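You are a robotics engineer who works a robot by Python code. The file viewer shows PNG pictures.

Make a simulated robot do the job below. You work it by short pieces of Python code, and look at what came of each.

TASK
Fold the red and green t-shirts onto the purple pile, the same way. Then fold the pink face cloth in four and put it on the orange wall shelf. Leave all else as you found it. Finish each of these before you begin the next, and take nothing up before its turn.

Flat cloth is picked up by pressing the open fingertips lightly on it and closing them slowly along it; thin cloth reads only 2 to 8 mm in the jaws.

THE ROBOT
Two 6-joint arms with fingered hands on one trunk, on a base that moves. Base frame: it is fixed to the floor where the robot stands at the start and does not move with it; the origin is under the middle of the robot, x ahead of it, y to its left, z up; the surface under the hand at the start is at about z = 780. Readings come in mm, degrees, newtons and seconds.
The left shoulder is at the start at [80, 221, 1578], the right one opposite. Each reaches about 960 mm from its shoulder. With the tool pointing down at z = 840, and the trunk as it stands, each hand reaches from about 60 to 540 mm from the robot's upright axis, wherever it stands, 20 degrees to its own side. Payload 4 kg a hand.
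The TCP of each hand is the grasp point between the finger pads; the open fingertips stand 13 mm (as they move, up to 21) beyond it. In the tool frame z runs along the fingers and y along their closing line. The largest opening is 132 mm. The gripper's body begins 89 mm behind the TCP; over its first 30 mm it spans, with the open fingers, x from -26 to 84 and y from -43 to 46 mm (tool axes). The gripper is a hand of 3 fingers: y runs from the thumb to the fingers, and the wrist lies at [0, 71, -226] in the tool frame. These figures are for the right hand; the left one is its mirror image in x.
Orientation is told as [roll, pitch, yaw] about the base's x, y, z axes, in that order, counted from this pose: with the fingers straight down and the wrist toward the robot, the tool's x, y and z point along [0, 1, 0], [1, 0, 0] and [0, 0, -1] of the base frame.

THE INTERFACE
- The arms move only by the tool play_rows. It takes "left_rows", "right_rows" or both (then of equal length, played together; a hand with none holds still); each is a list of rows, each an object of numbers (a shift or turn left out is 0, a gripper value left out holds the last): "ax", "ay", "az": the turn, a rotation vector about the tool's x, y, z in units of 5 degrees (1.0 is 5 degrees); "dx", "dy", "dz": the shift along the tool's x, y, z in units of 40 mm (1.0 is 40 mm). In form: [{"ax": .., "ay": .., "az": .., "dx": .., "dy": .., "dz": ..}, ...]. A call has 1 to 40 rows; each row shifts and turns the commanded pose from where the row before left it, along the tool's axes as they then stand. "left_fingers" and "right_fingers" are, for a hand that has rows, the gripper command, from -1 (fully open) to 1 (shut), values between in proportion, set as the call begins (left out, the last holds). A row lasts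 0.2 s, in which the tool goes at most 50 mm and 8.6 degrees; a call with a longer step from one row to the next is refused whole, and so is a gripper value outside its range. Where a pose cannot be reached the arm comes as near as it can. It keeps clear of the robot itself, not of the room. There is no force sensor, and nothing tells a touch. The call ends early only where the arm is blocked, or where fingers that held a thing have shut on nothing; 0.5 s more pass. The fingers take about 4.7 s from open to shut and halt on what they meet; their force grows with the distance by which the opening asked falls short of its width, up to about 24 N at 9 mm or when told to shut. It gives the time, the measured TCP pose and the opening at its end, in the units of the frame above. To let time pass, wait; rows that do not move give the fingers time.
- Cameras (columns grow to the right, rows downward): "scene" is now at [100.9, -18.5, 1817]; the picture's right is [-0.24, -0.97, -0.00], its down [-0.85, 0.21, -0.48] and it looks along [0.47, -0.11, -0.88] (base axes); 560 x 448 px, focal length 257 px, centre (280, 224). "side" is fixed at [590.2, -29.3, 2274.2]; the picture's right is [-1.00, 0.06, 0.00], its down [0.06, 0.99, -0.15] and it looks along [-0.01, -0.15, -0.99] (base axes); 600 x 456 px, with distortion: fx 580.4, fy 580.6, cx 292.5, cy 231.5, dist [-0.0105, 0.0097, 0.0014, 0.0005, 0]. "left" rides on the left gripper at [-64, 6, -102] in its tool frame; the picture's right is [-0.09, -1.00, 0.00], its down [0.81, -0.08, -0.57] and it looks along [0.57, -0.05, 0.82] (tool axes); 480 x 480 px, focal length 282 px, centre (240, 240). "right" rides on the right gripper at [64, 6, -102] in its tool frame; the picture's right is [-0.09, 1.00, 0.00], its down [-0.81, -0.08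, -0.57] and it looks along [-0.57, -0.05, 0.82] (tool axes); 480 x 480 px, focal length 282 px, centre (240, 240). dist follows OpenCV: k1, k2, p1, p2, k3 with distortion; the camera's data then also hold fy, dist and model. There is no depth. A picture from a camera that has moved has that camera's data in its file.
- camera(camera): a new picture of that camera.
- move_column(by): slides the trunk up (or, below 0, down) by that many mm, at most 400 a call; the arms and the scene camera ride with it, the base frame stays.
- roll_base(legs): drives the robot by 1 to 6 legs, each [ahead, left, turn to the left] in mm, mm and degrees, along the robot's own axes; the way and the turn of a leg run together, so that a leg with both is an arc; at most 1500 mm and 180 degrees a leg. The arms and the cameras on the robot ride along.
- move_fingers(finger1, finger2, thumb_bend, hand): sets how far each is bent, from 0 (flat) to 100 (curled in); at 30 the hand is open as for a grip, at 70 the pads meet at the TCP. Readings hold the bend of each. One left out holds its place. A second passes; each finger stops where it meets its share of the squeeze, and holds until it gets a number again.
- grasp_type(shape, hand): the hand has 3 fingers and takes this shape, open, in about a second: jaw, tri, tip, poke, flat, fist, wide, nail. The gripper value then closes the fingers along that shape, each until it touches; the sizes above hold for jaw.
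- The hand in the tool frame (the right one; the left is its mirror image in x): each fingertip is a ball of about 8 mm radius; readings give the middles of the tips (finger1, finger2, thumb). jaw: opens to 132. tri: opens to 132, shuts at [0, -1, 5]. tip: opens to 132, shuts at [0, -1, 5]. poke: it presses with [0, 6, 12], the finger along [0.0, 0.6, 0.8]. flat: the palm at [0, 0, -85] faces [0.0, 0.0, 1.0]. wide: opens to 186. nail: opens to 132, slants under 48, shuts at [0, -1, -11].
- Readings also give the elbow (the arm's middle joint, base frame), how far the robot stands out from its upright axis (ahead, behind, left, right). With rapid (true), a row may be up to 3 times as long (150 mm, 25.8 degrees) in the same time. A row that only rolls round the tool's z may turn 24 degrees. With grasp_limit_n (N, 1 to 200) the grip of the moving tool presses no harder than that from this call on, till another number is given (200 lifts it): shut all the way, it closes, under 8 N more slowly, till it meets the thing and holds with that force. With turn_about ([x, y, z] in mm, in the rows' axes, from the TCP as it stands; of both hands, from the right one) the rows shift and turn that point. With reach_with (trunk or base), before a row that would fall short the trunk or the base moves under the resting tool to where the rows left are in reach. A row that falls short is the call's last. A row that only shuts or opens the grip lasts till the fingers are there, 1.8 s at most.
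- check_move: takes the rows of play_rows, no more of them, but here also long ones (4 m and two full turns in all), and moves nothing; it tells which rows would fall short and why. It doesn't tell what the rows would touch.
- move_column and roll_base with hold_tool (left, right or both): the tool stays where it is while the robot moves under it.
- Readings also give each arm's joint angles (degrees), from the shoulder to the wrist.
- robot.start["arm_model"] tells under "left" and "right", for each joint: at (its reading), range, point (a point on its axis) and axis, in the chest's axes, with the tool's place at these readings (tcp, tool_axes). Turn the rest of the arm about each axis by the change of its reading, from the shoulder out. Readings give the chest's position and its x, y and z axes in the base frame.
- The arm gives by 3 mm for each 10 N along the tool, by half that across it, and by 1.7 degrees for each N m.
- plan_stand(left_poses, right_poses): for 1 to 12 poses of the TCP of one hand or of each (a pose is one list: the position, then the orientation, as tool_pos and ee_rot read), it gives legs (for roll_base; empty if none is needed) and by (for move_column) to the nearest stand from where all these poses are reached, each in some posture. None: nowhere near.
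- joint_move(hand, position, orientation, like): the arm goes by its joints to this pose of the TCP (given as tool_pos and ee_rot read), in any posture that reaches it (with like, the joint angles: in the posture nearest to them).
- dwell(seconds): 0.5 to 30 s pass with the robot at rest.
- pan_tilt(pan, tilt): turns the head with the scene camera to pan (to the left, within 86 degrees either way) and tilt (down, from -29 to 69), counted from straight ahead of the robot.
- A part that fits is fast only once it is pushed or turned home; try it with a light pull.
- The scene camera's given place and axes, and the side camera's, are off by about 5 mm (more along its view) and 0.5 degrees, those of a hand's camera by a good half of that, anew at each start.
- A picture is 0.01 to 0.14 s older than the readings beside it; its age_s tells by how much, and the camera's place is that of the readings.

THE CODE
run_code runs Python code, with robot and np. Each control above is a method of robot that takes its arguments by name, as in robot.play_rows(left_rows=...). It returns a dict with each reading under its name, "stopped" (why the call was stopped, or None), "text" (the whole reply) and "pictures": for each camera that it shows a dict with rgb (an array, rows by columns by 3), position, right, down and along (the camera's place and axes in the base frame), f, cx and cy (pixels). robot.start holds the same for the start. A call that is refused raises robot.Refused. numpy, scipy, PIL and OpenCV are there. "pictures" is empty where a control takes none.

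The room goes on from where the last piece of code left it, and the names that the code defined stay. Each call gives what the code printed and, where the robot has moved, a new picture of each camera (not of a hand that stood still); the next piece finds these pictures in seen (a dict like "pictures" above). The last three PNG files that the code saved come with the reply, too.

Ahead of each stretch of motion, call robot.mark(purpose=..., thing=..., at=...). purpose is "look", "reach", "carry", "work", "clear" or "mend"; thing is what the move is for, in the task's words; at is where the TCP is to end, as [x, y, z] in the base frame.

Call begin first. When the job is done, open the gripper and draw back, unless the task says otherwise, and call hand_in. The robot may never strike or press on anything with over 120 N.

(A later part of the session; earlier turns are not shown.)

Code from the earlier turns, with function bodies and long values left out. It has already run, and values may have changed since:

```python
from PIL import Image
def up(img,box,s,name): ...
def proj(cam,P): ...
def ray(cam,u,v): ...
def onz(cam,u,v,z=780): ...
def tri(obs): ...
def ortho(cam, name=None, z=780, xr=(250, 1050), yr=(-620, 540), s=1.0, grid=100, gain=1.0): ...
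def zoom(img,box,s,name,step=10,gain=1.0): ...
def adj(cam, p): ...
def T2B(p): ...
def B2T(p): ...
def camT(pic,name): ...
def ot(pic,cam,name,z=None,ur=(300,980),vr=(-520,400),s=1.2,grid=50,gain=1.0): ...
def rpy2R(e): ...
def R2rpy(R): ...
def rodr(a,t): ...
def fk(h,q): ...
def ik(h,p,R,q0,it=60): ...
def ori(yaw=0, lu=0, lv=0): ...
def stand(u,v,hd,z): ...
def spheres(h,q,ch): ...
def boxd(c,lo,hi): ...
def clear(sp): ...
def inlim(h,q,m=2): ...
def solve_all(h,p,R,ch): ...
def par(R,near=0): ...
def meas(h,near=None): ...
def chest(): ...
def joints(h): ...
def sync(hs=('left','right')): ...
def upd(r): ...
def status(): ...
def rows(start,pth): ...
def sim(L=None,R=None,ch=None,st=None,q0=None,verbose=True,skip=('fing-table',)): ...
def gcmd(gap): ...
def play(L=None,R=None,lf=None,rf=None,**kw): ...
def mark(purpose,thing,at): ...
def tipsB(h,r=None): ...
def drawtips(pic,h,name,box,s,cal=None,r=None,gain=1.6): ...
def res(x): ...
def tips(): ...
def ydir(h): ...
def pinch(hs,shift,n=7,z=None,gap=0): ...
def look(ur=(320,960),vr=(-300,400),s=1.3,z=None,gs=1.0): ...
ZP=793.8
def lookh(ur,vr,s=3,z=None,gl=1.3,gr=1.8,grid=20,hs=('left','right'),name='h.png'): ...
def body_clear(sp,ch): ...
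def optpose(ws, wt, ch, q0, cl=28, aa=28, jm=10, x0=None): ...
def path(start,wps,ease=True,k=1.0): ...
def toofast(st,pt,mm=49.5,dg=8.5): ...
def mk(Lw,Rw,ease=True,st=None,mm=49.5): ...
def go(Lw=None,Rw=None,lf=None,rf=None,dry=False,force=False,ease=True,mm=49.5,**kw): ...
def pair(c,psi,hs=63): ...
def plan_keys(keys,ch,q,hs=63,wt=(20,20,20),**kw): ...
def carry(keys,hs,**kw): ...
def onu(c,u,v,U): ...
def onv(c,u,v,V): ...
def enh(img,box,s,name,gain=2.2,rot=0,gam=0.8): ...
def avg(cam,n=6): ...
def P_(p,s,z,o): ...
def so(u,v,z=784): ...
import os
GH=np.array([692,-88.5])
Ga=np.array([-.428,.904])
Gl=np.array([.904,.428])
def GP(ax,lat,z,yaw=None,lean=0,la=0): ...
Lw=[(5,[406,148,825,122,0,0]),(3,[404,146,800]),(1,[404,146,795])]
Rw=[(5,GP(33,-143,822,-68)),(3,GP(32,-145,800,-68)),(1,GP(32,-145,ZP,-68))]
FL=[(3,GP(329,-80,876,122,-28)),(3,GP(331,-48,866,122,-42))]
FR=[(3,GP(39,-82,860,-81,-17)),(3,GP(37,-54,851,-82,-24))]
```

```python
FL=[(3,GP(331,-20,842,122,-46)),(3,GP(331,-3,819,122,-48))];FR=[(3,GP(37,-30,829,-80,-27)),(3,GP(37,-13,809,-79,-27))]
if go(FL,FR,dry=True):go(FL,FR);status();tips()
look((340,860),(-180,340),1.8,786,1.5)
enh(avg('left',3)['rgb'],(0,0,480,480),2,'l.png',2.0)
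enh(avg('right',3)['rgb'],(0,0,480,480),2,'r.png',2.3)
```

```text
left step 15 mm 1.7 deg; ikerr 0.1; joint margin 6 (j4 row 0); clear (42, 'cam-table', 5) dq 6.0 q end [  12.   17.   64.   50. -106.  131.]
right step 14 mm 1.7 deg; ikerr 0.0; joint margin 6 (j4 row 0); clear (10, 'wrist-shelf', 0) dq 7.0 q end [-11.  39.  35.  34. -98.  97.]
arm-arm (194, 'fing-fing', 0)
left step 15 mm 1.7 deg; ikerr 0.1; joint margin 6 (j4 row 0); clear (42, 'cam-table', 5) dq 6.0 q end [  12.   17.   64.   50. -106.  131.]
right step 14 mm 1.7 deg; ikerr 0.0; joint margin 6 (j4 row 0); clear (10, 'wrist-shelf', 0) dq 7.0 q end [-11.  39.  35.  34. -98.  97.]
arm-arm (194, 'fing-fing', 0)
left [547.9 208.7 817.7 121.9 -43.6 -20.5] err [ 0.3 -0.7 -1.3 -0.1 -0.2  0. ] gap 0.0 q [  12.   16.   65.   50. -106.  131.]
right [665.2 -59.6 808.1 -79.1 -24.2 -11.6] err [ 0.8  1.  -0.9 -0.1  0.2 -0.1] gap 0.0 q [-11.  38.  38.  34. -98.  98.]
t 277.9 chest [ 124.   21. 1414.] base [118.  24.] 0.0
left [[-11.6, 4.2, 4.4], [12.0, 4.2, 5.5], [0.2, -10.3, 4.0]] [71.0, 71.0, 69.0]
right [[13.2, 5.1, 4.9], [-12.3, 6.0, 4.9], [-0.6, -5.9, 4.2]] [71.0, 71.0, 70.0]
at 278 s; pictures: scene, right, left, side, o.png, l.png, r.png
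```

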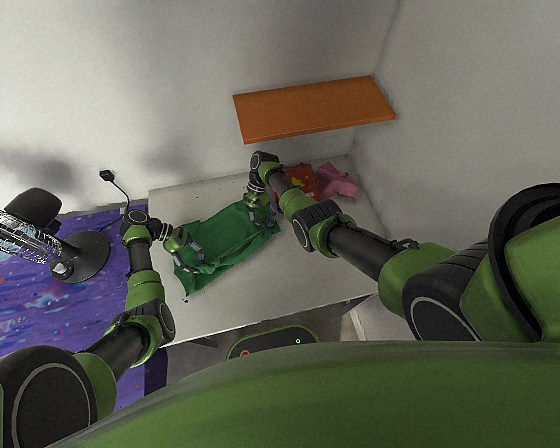

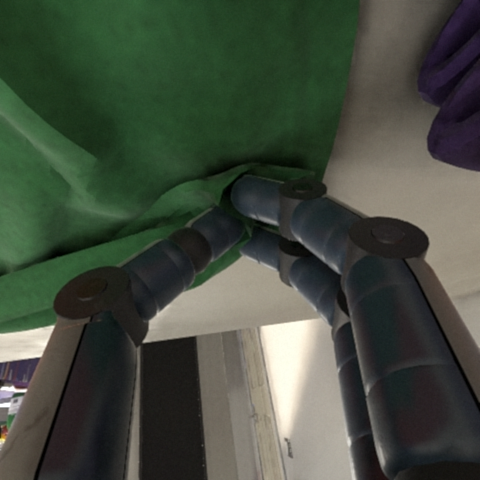

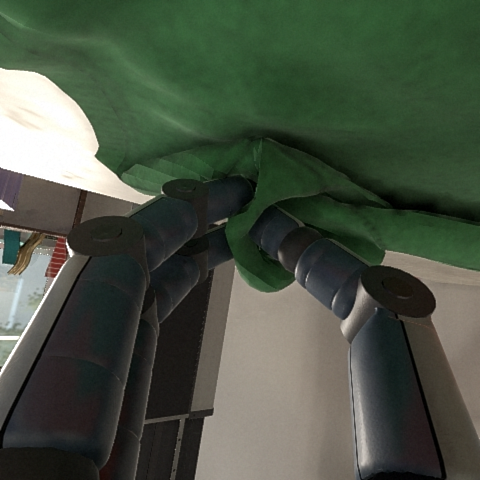

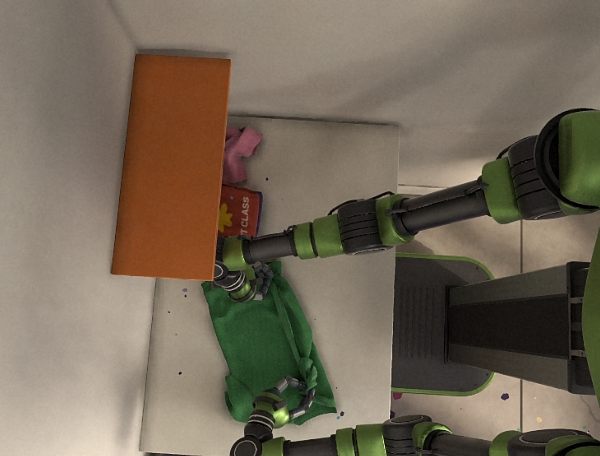

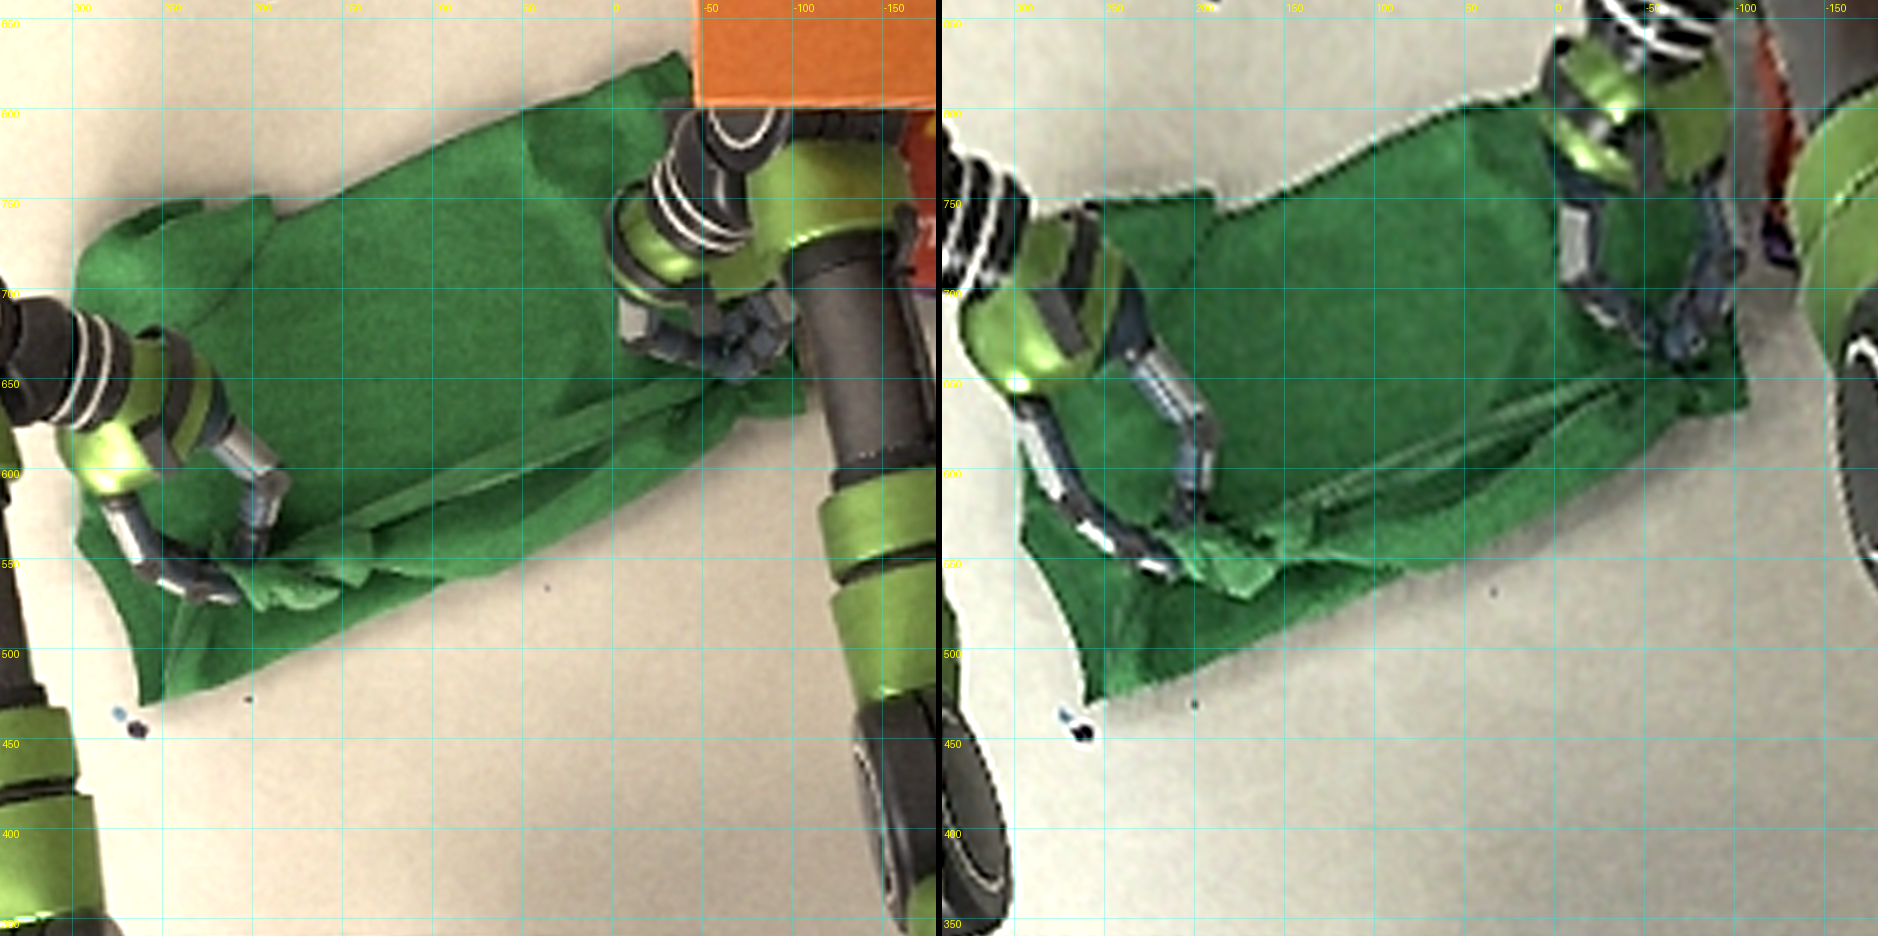

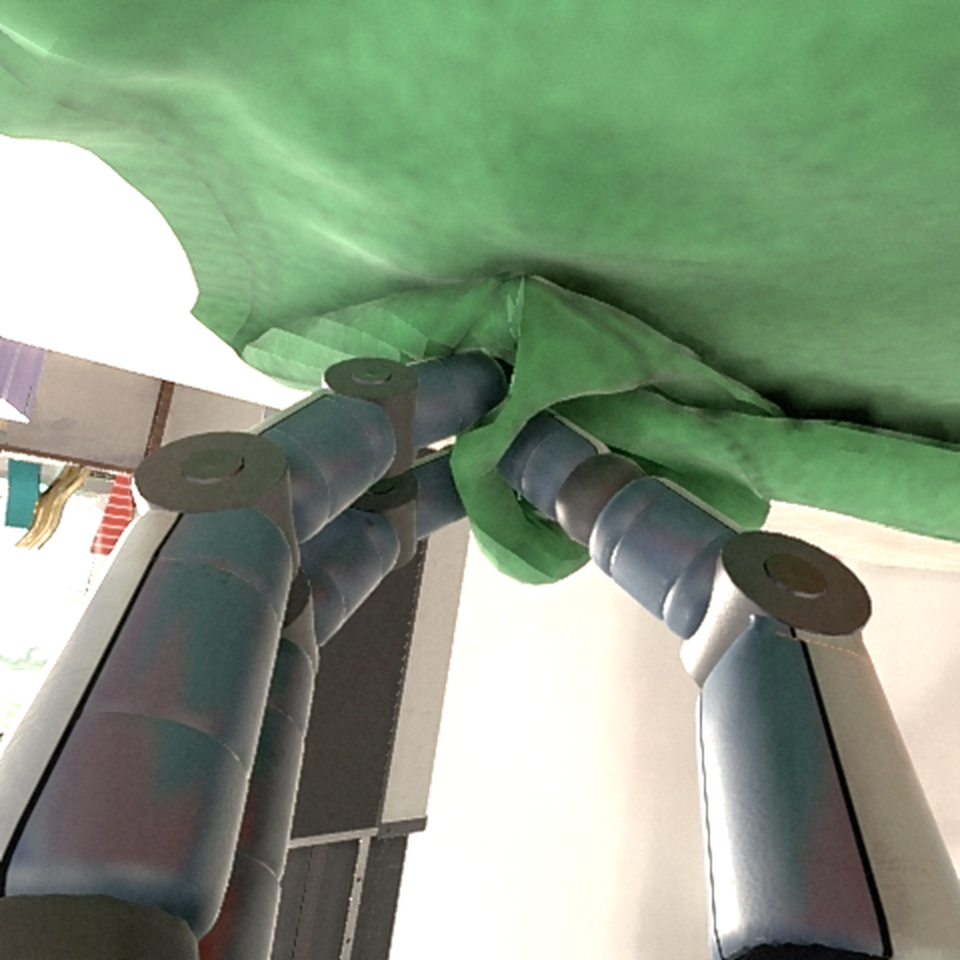

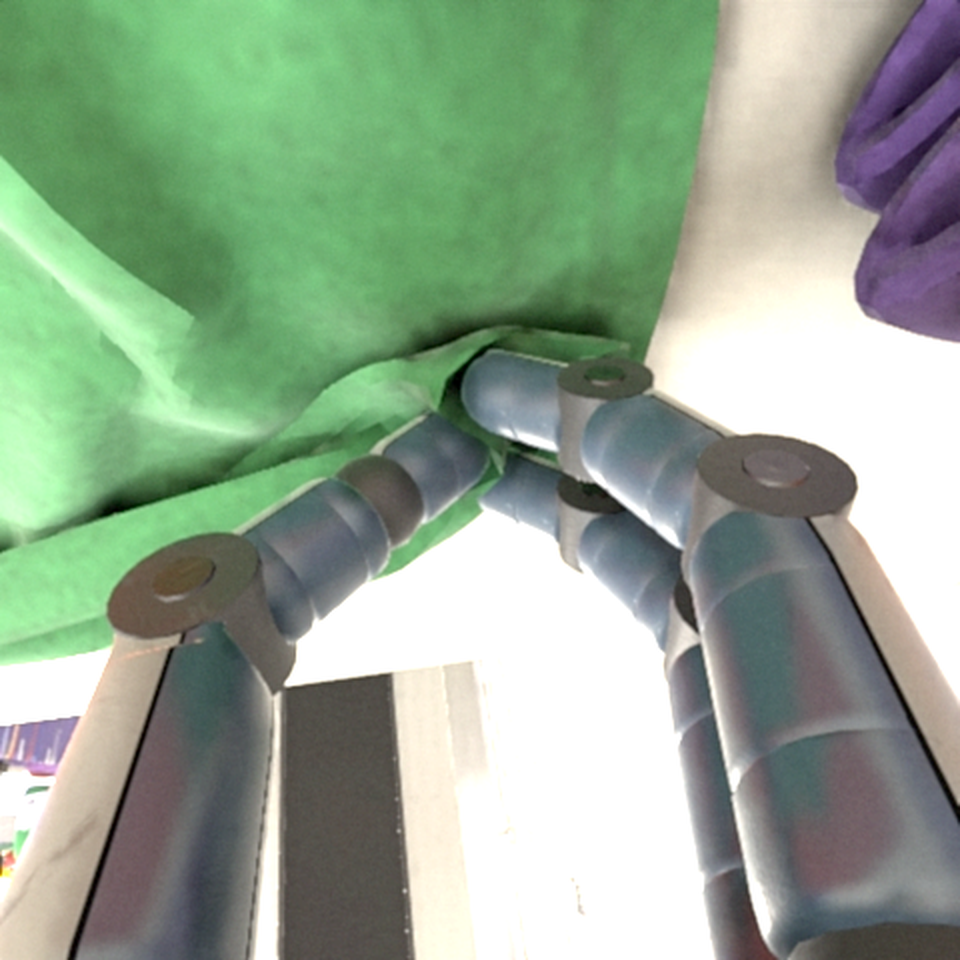

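```python
FL=[(4,GP(329,-22,819,122,-48))];FR=[(4,GP(38,-32,809,-79,-27))]
go(FL,FR)
look((440,760),(-160,320),1.9,786,1.5)
```

```text
left step 7 mm 0.0 deg; ikerr 0.1; joint margin 9 (j4 row 3); clear (42, 'cam-table', 0) dq 2.0 q end [  11.   13.   69.   51. -106.  133.]
right step 7 mm 0.0 deg; ikerr 0.0; joint margin 13 (j4 row 3); clear (43, 'wrist-brk0c', 0) dq 4.0 q end [ -11.   33.   46.   34. -102.   99.]
arm-arm (191, 'fing-fing', 3)
at 279 s; pictures: scene, right, left, side, o.png
```

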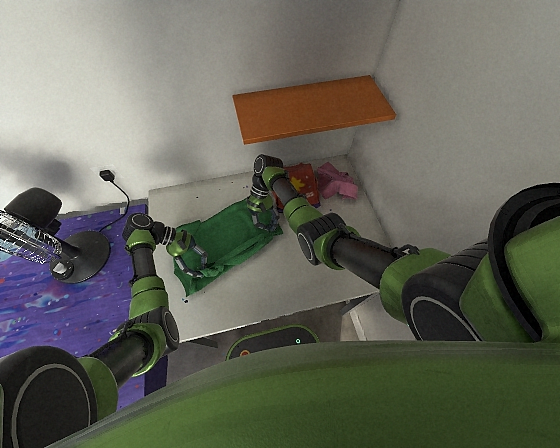

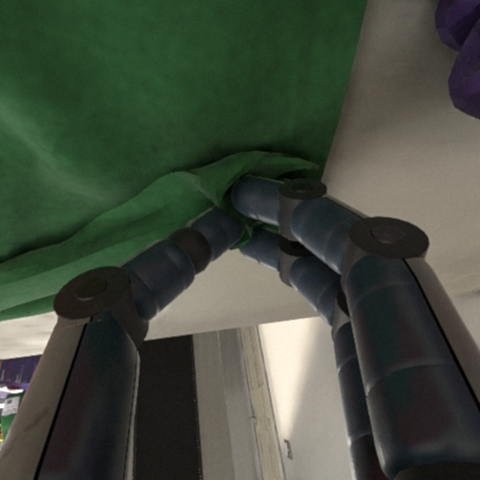

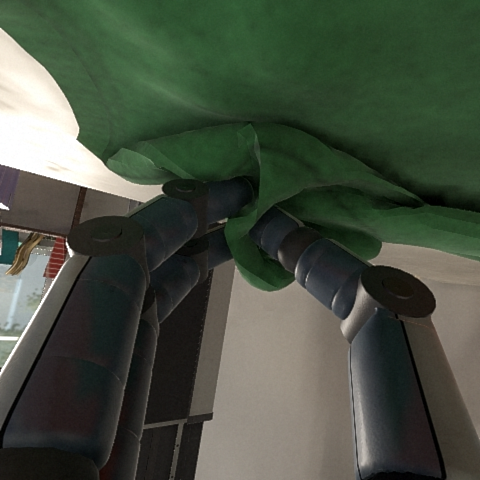

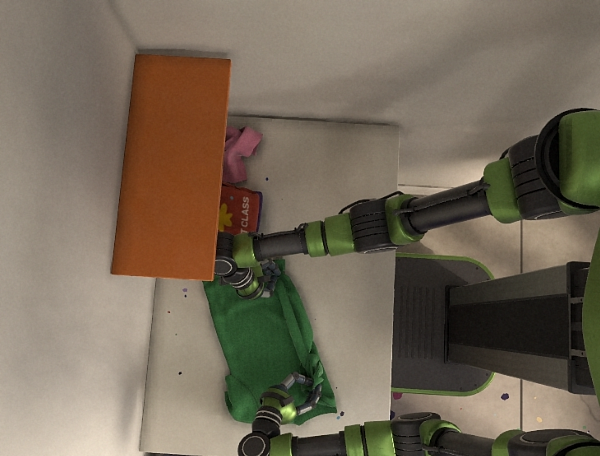

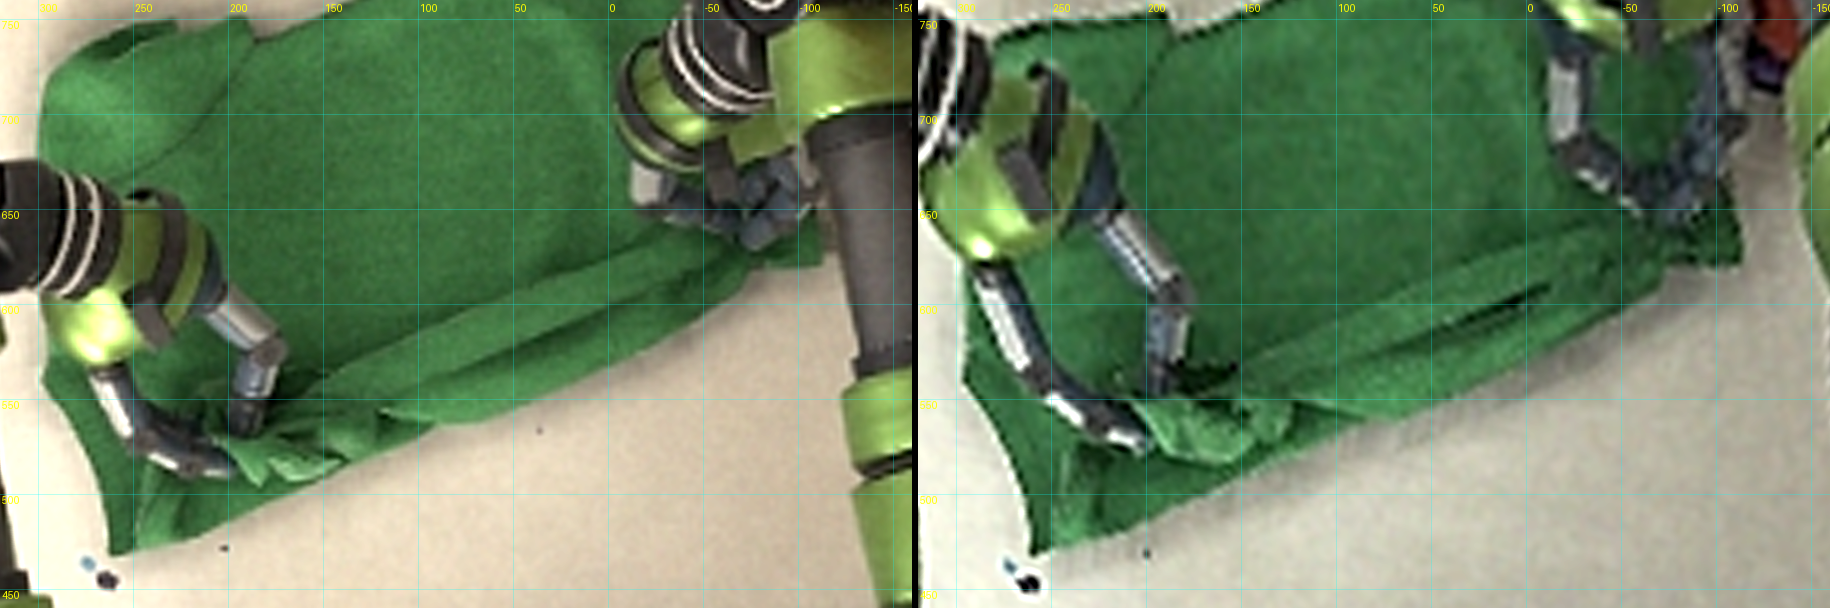

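```python
mark('mend','green t-shirt',GP(337,-34,842))
FL=[(3,GP(335,-50,852,122,-42)),(3,GP(338,-82,860,122,-34)),(3,GP(338,-56,857,122,-42)),(3,GP(338,-34,843,122,-50))]
FR=[(3,GP(40,-54,842,-81,-24)),(3,GP(42,-82,854,-82,-19)),(3,GP(42,-54,849,-82,-24)),(3,GP(42,-32,835,-80,-27))]
if go(FL,FR,dry=True):go(FL,FR);status();tips()
look((440,760),(-160,320),1.9,786,1.5)
enh(avg('left',3)['rgb'],(0,0,480,380),2,'l.png',2.0)
enh(avg('right',3)['rgb'],(0,0,480,380),2,'r.png',2.3)
```

```text
left step 19 mm 3.3 deg; ikerr 0.2; joint margin 5 (j4 row 11); clear (52, 'cam-table', 0) dq 8.0 q end [  12.   11.   75.   52. -110.  137.]
right step 17 mm 2.2 deg; ikerr 0.2; joint margin 5 (j4 row 5); clear (12, 'wrist-shelf', 8) dq 9.0 q end [ -11.   31.   54.   35. -106.  104.]
arm-arm (192, 'fing-fing', 0)
left step 19 mm 3.3 deg; ikerr 0.2; joint margin 5 (j4 row 11); clear (52, 'cam-table', 0) dq 8.0 q end [  12.   11.   75.   52. -110.  137.]
right step 17 mm 2.2 deg; ikerr 0.2; joint margin 5 (j4 row 5); clear (12, 'wrist-shelf', 8) dq 9.0 q end [ -11.   31.   54.   35. -106.  104.]
arm-arm (192, 'fing-fing', 0)
left [517.1 201.5 842.2 121.9 -45.1 -21.4] err [ 0.5 -1.  -0.8 -0.1  0.1  0. ] gap 0.0 q [  12.   11.   76.   52. -110.  137.]
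right [645.3 -63.7 834.6 -79.9 -24.5 -11.8] err [ 0.2  0.5 -0.4  0.1 -0.1 -0.3] gap 0.0 q [ -12.   31.   55.   35. -106.  105.]
t 282.2 chest [ 123.   21. 1414.] base [118.  24.] 0.0
left [[-11.6, 4.2, 4.4], [12.0, 4.2, 5.5], [0.2, -10.3, 4.0]] [71.0, 71.0, 69.0]
right [[11.9, 5.8, 4.5], [-12.3, 6.0, 4.9], [-0.6, -5.9, 4.2]] [71.0, 71.0, 70.0]
at 282 s; pictures: scene, right, left, side, o.png, l.png, r.png
```

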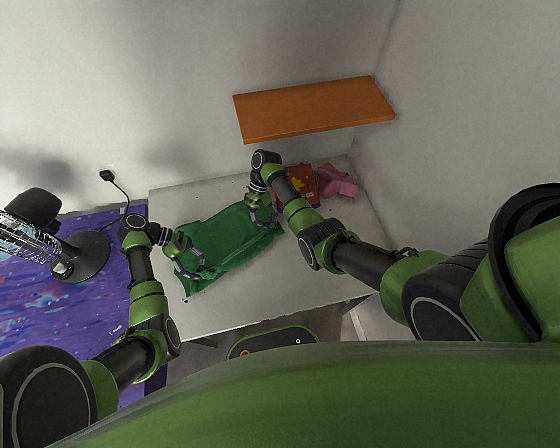

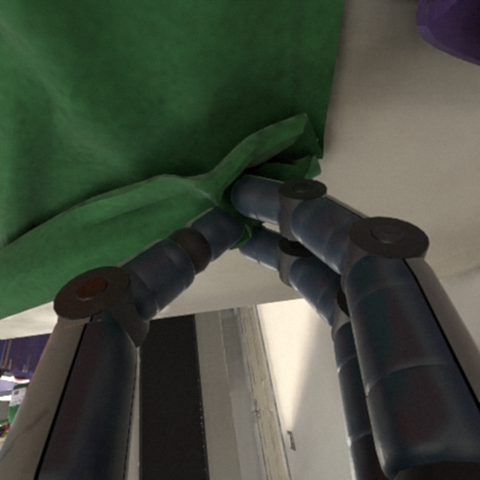

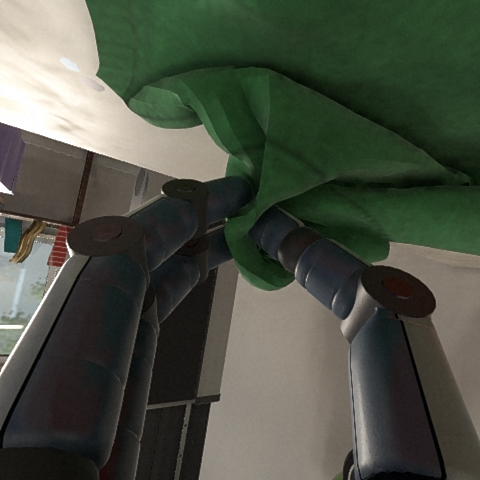

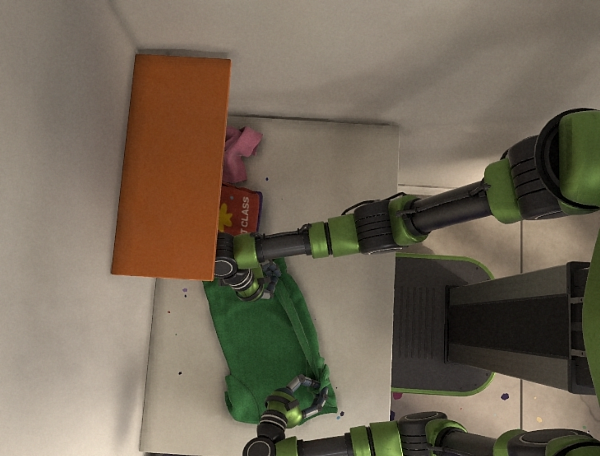

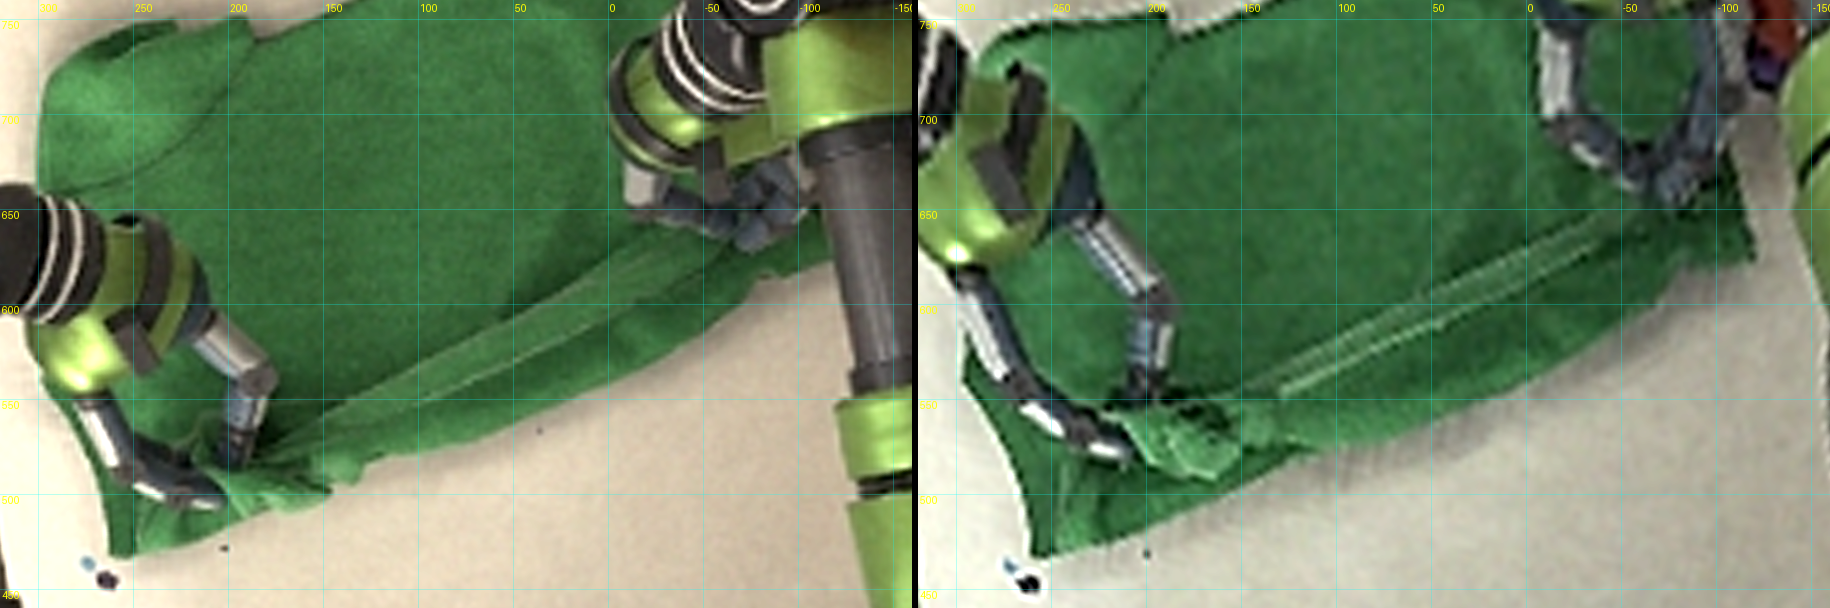

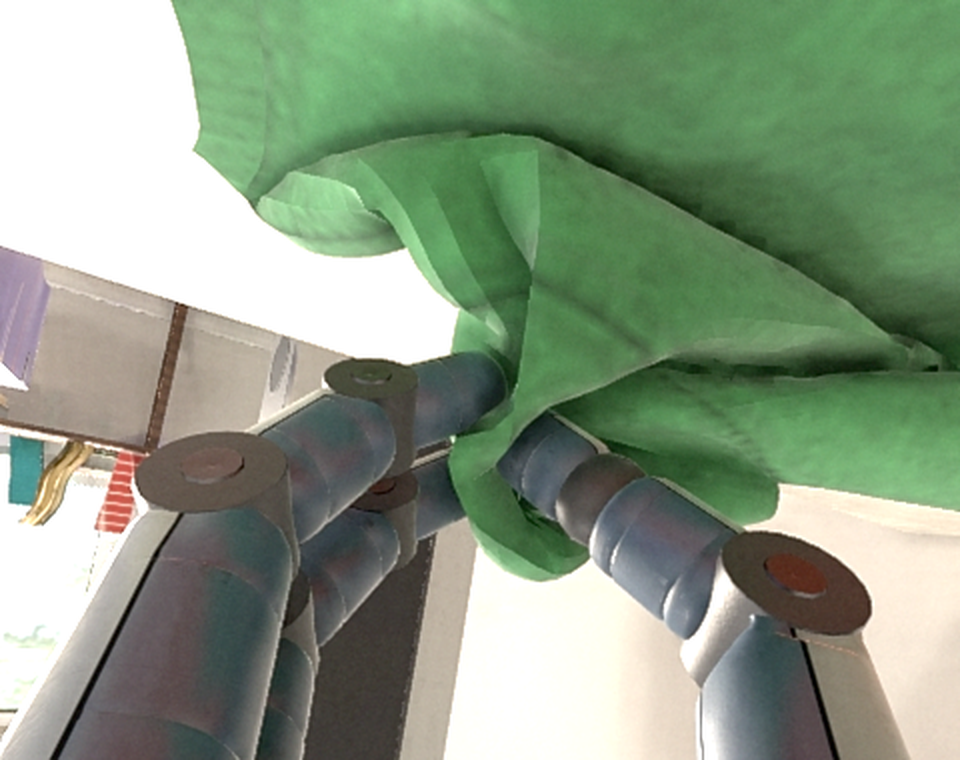

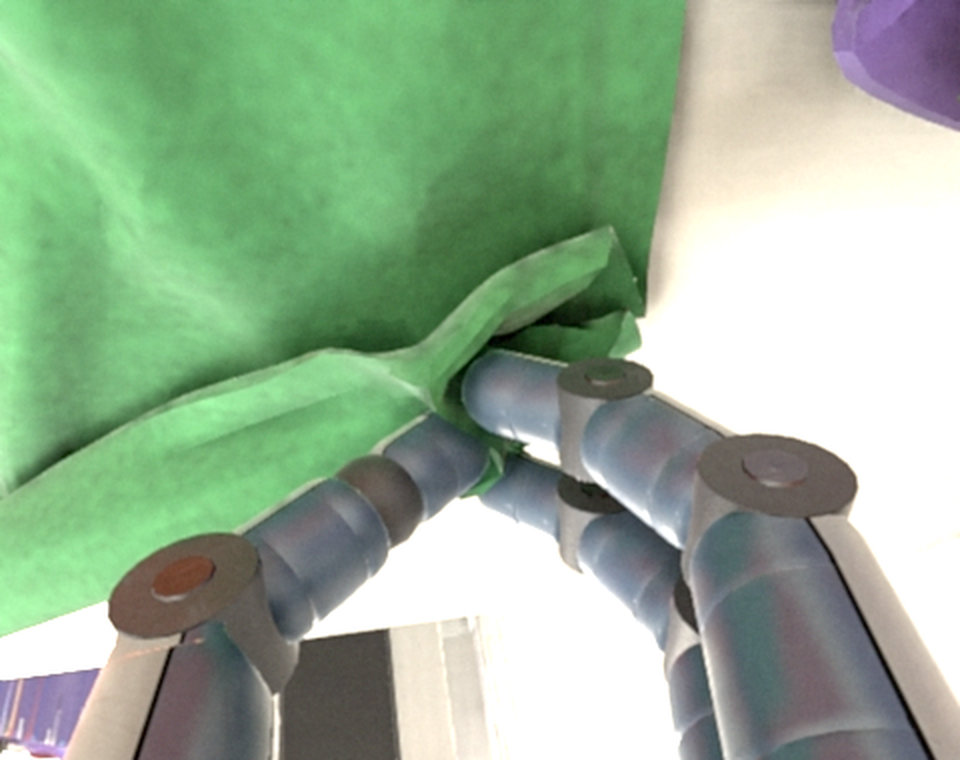

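```python
go([(2,GP(338,-25,826,122,-50))],[(2,GP(42,-21,819,-79,-27))])
mark('clear','green t-shirt',GP(335,100,880))
FL=[(4,GP(338,-19,823,122,-50)),(3,GP(338,8,832,122,-44)),(6,GP(338,110,885,122,-8))]
FR=[(4,GP(42,-15,816,-79,-27)),(3,GP(48,8,826,-80,-18)),(6,GP(85,35,852,-84,8))]
if go(FL,FR,dry=True):go(FL,FR,lf=gcmd(39),rf=gcmd(33));status()
look((440,860),(-160,340),1.8,786,1.5)
```

```text
left step 10 mm 0.0 deg; ikerr 0.0; joint margin 6 (j4 row 0); clear (45, 'cam-table', 1) dq 3.0 q end [  12.   13.   69.   51. -108.  134.]
right step 10 mm 0.5 deg; ikerr 0.0; joint margin 11 (j4 row 0); clear (28, 'wrist-brk0c', 0) dq 5.0 q end [ -11.   35.   44.   35. -102.  100.]
arm-arm (196, 'fing-fing', 0)
left step 26 mm 8.3 deg; ikerr 0.2; joint margin 7 (j4 row 0); clear (42, 'cam-table', 2) dq 6.0 q end [ 12.  11.  95.  39. -96. 120.]
right step 12 mm 5.8 deg; ikerr 0.1; joint margin 13 (j4 row 0); clear (11, 'wrist-shelf', 8) dq 7.0 q end [-14.  16.  82.  41. -85.  96.]
arm-arm (173, 'fing-fing', 11)
left step 26 mm 8.3 deg; ikerr 0.2; joint margin 7 (j4 row 0); clear (42, 'cam-table', 2) dq 6.0 q end [ 12.  11.  95.  39. -96. 120.]
right step 12 mm 5.8 deg; ikerr 0.1; joint margin 13 (j4 row 0); clear (11, 'wrist-shelf', 8) dq 7.0 q end [-14.  16.  82.  41. -85.  96.]
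arm-arm (173, 'fing-fing', 11)
left [647.6 263.7 883.7 122.1  -7.3  -3.5] err [ 0.8 -0.4 -1.3  0.1 -0.1 -0.1] gap 39.2 q [ 12.  11.  95.  39. -96. 120.]
right [687.7   3.5 851.3 -84.2   7.1   3.2] err [ 0.4  0.2 -0.7 -0.2 -0.1 -0.2] gap 32.2 q [-14.  15.  83.  41. -84.  97.]
t 287.0 chest [ 123.   21. 1414.] base [118.  24.] 0.0
at 287 s; pictures: scene, right, left, side, o.png
```

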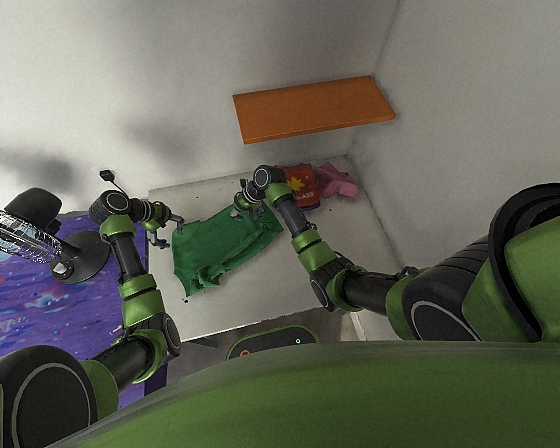

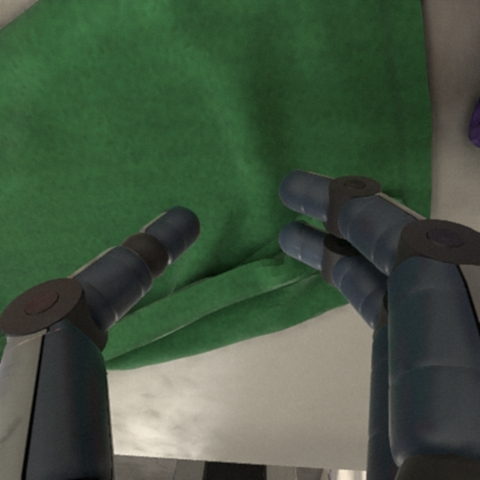

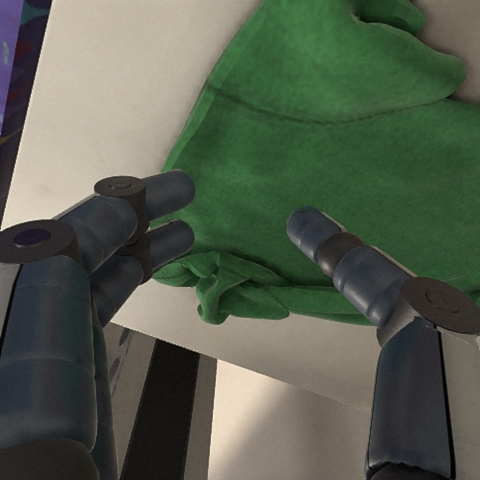

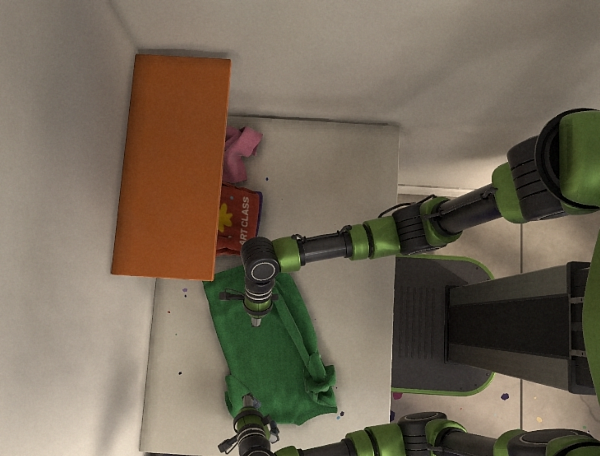

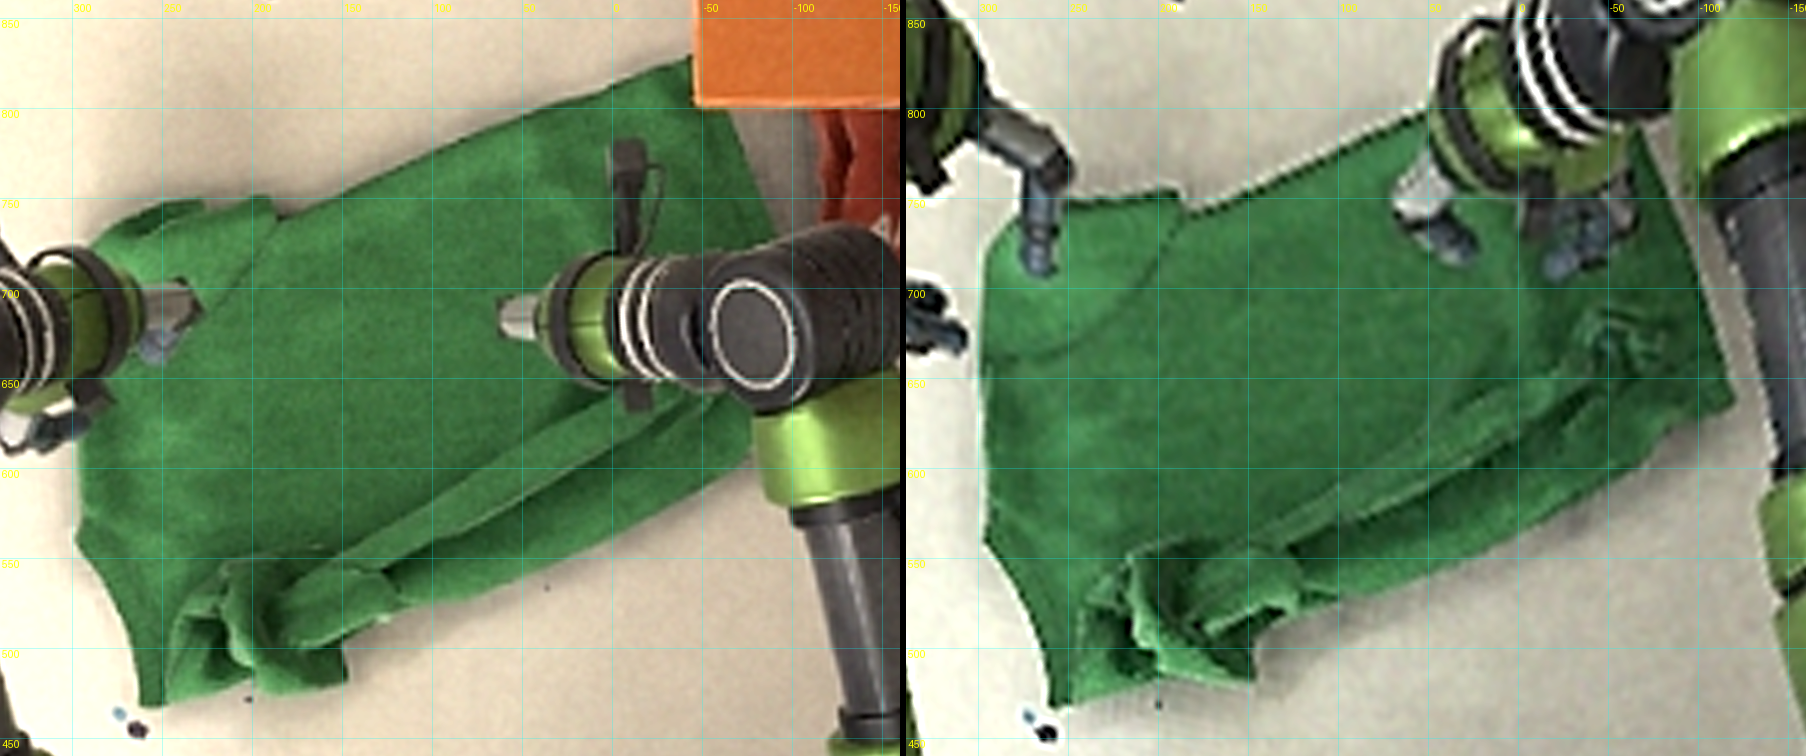

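```python
PH={c:avg(c,10) for c in('side','scene','left','right')}
ot(PH['side'],'side','a.png',800,(450,600),(80,290),4.4,20,gain=1.6)
ot(PH['scene'],'scene','b.png',800,(450,600),(80,290),4.4,20,gain=1.8)
A=Image.open('a.png');B=Image.open('b.png');I=Image.new('RGB',(A.width*2,A.height));I.paste(A,(0,0));I.paste(B,(A.width,0));os.remove('a.png');os.remove('b.png');I.save('o.png')
enh(PH['left']['rgb'],(140,220,340,350),7,'l.png',2.2)
enh(PH['right']['rgb'],(80,160,440,390),4,'r.png',2.4)
```

```text
at 287 s; pictures: o.png, l.png, r.png
```

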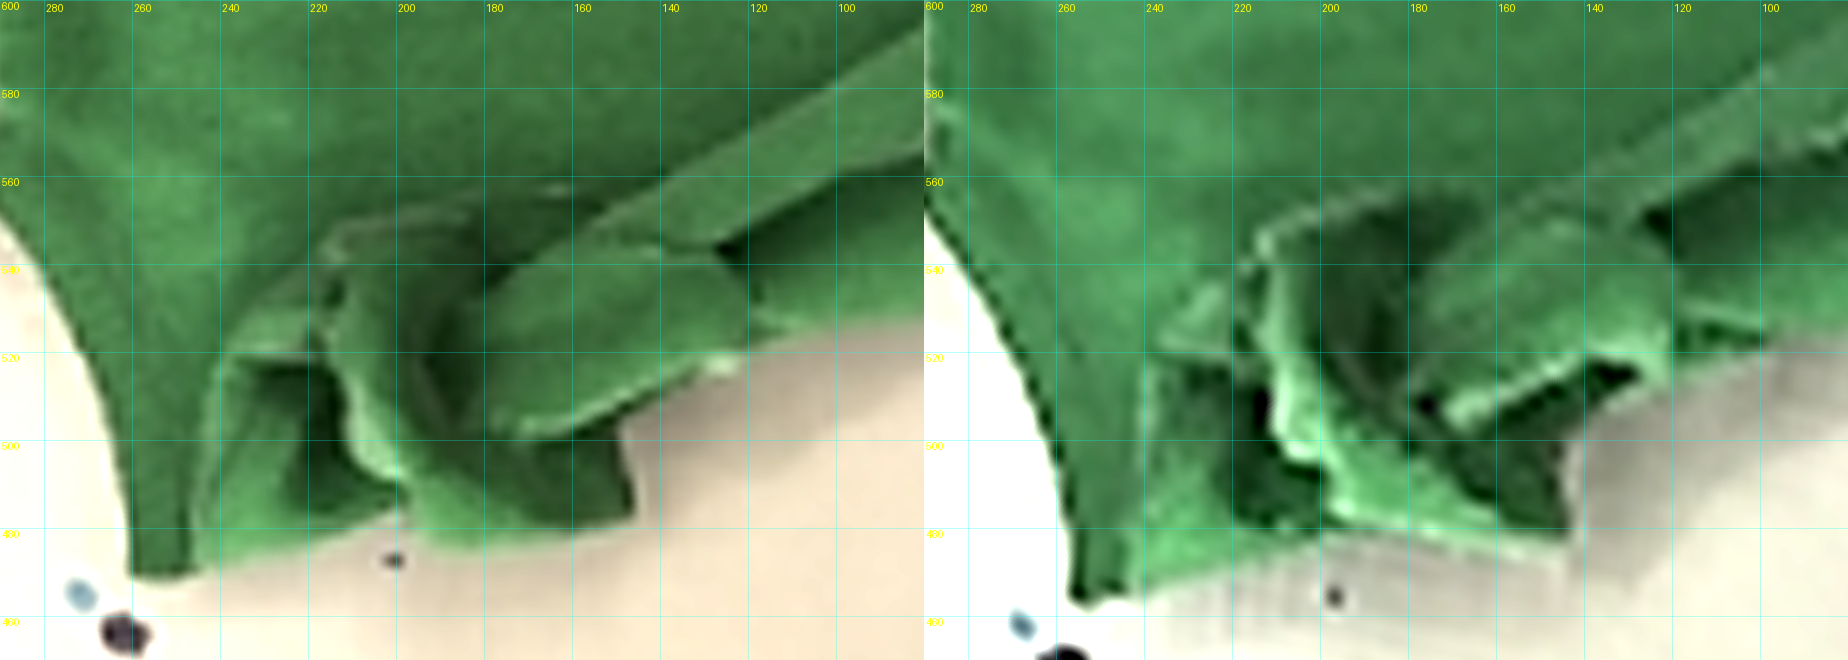

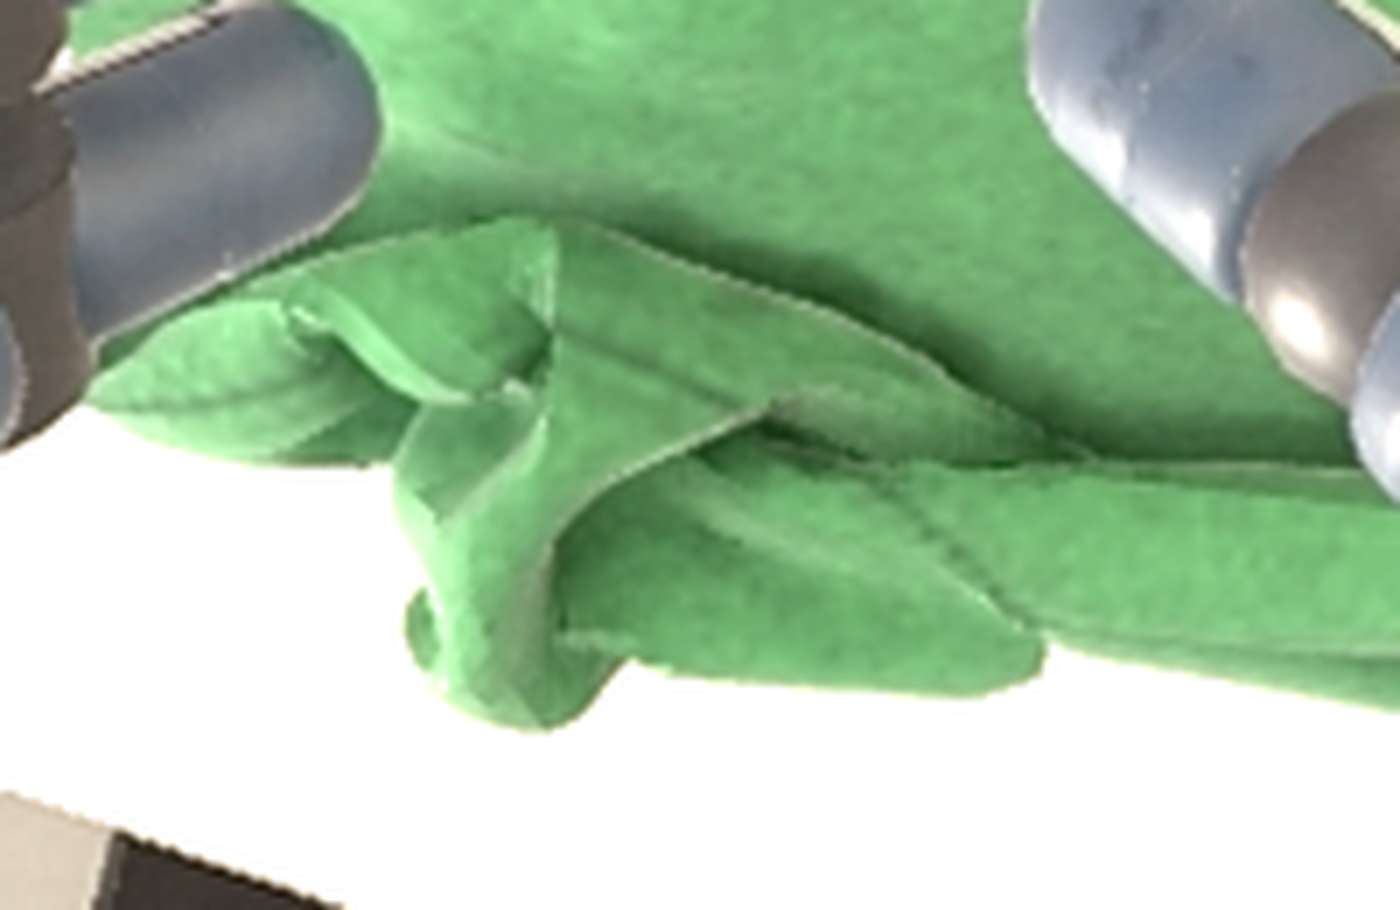

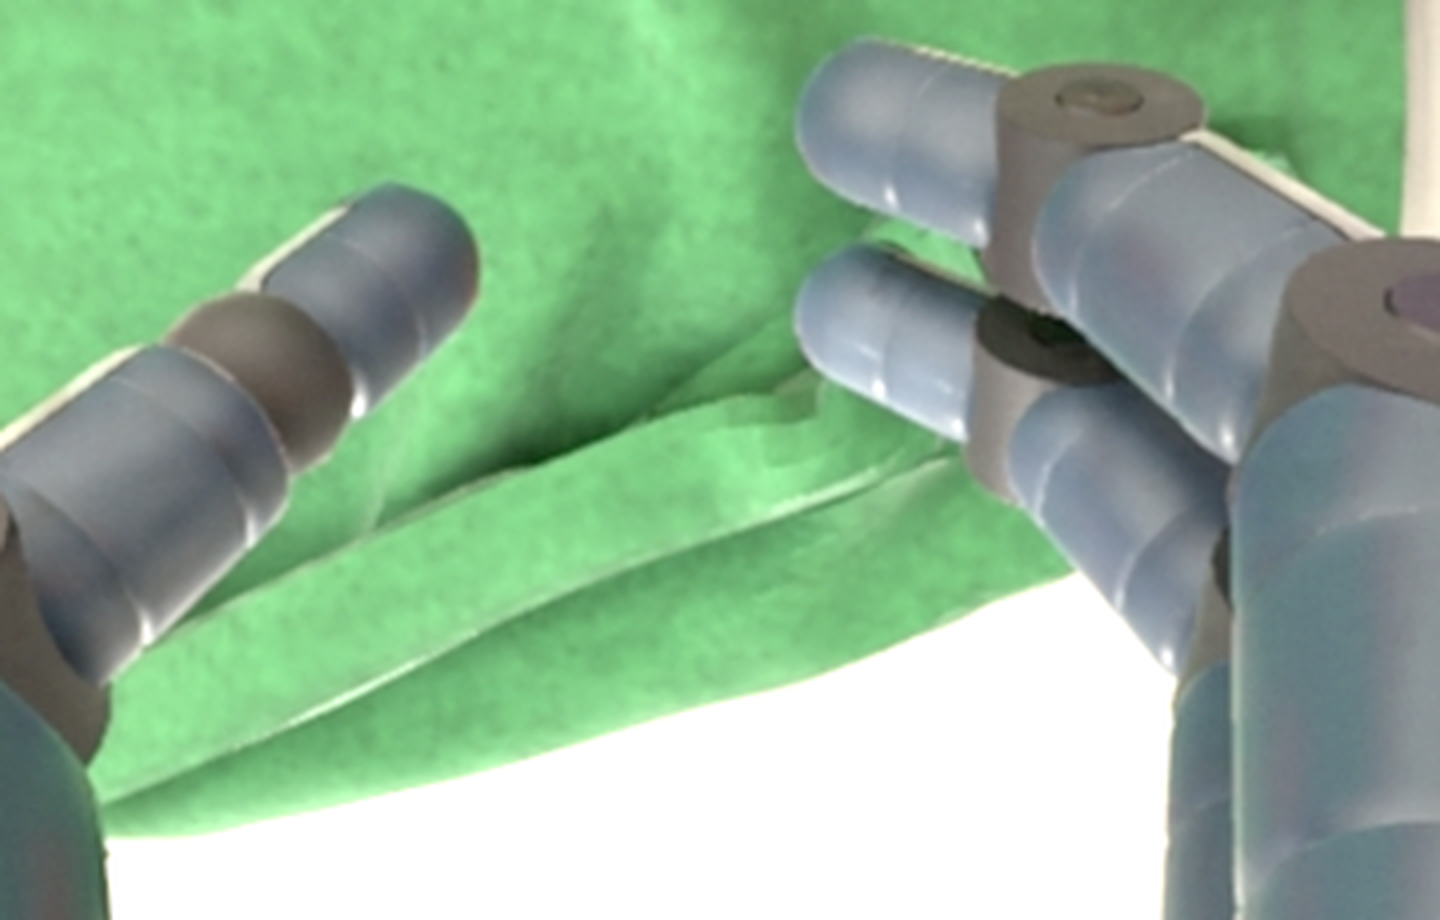

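```python
cs,cc,cl_=camT(PH['side'],'side'),camT(PH['scene'],'scene'),camT(PH['left'],'left')
def px(cam,u,v,z): return proj(cam,np.array([u,v,z],float))[0]
for name,sp,lp in[('crest out',(492,198),(215.7,323.6)),('crest mid',(515,212),(216,290)),('underarm',(520,121),(289,314)),('edge mid',(502,168),(230,314))]:
    print(name,tri([(cs,*px(cs,*sp,800)),(cl_,*lp)]))
print(tri([(cs,*px(cs,481,146,800)),(cc,*px(cc,478,143,800))]))
print(tri([(cs,*px(cs,492,200,800)),(cc,*px(cc,497,203,800))]))
print(tri([(cs,*px(cs,560,110,800)),(cc,*px(cc,566,106,800))]))
```

```text
crest out (array([497.9, 189.2, 835.5]), [array([-1.3, -2.2]), array([-6.5,  0.4])])
crest mid (array([519.3, 205.2, 816.2]), [array([-1.3, -2.2]), array([-6.5,  0.3])])
underarm (array([525.2, 116.5, 809.7]), [array([-1.8, -1.8]), array([-5.8,  0.9])])
edge mid (array([502.2, 167.6, 818. ]), [array([0.3, 0.5]), array([ 1.3, -0.1])])
(array([480.6, 145.5, 790.9]), [array([-0.1, -0.5]), array([-0.3,  0.1])])
(array([492.7, 199.2, 813.5]), [array([0.1, 0.3]), array([ 0.2, -0.1])])
(array([560.6, 107. , 812.2]), [array([-0.1, -1. ]), array([-0.7,  0.2])])
at 287 s; pictures: none, as the robot has not moved
```

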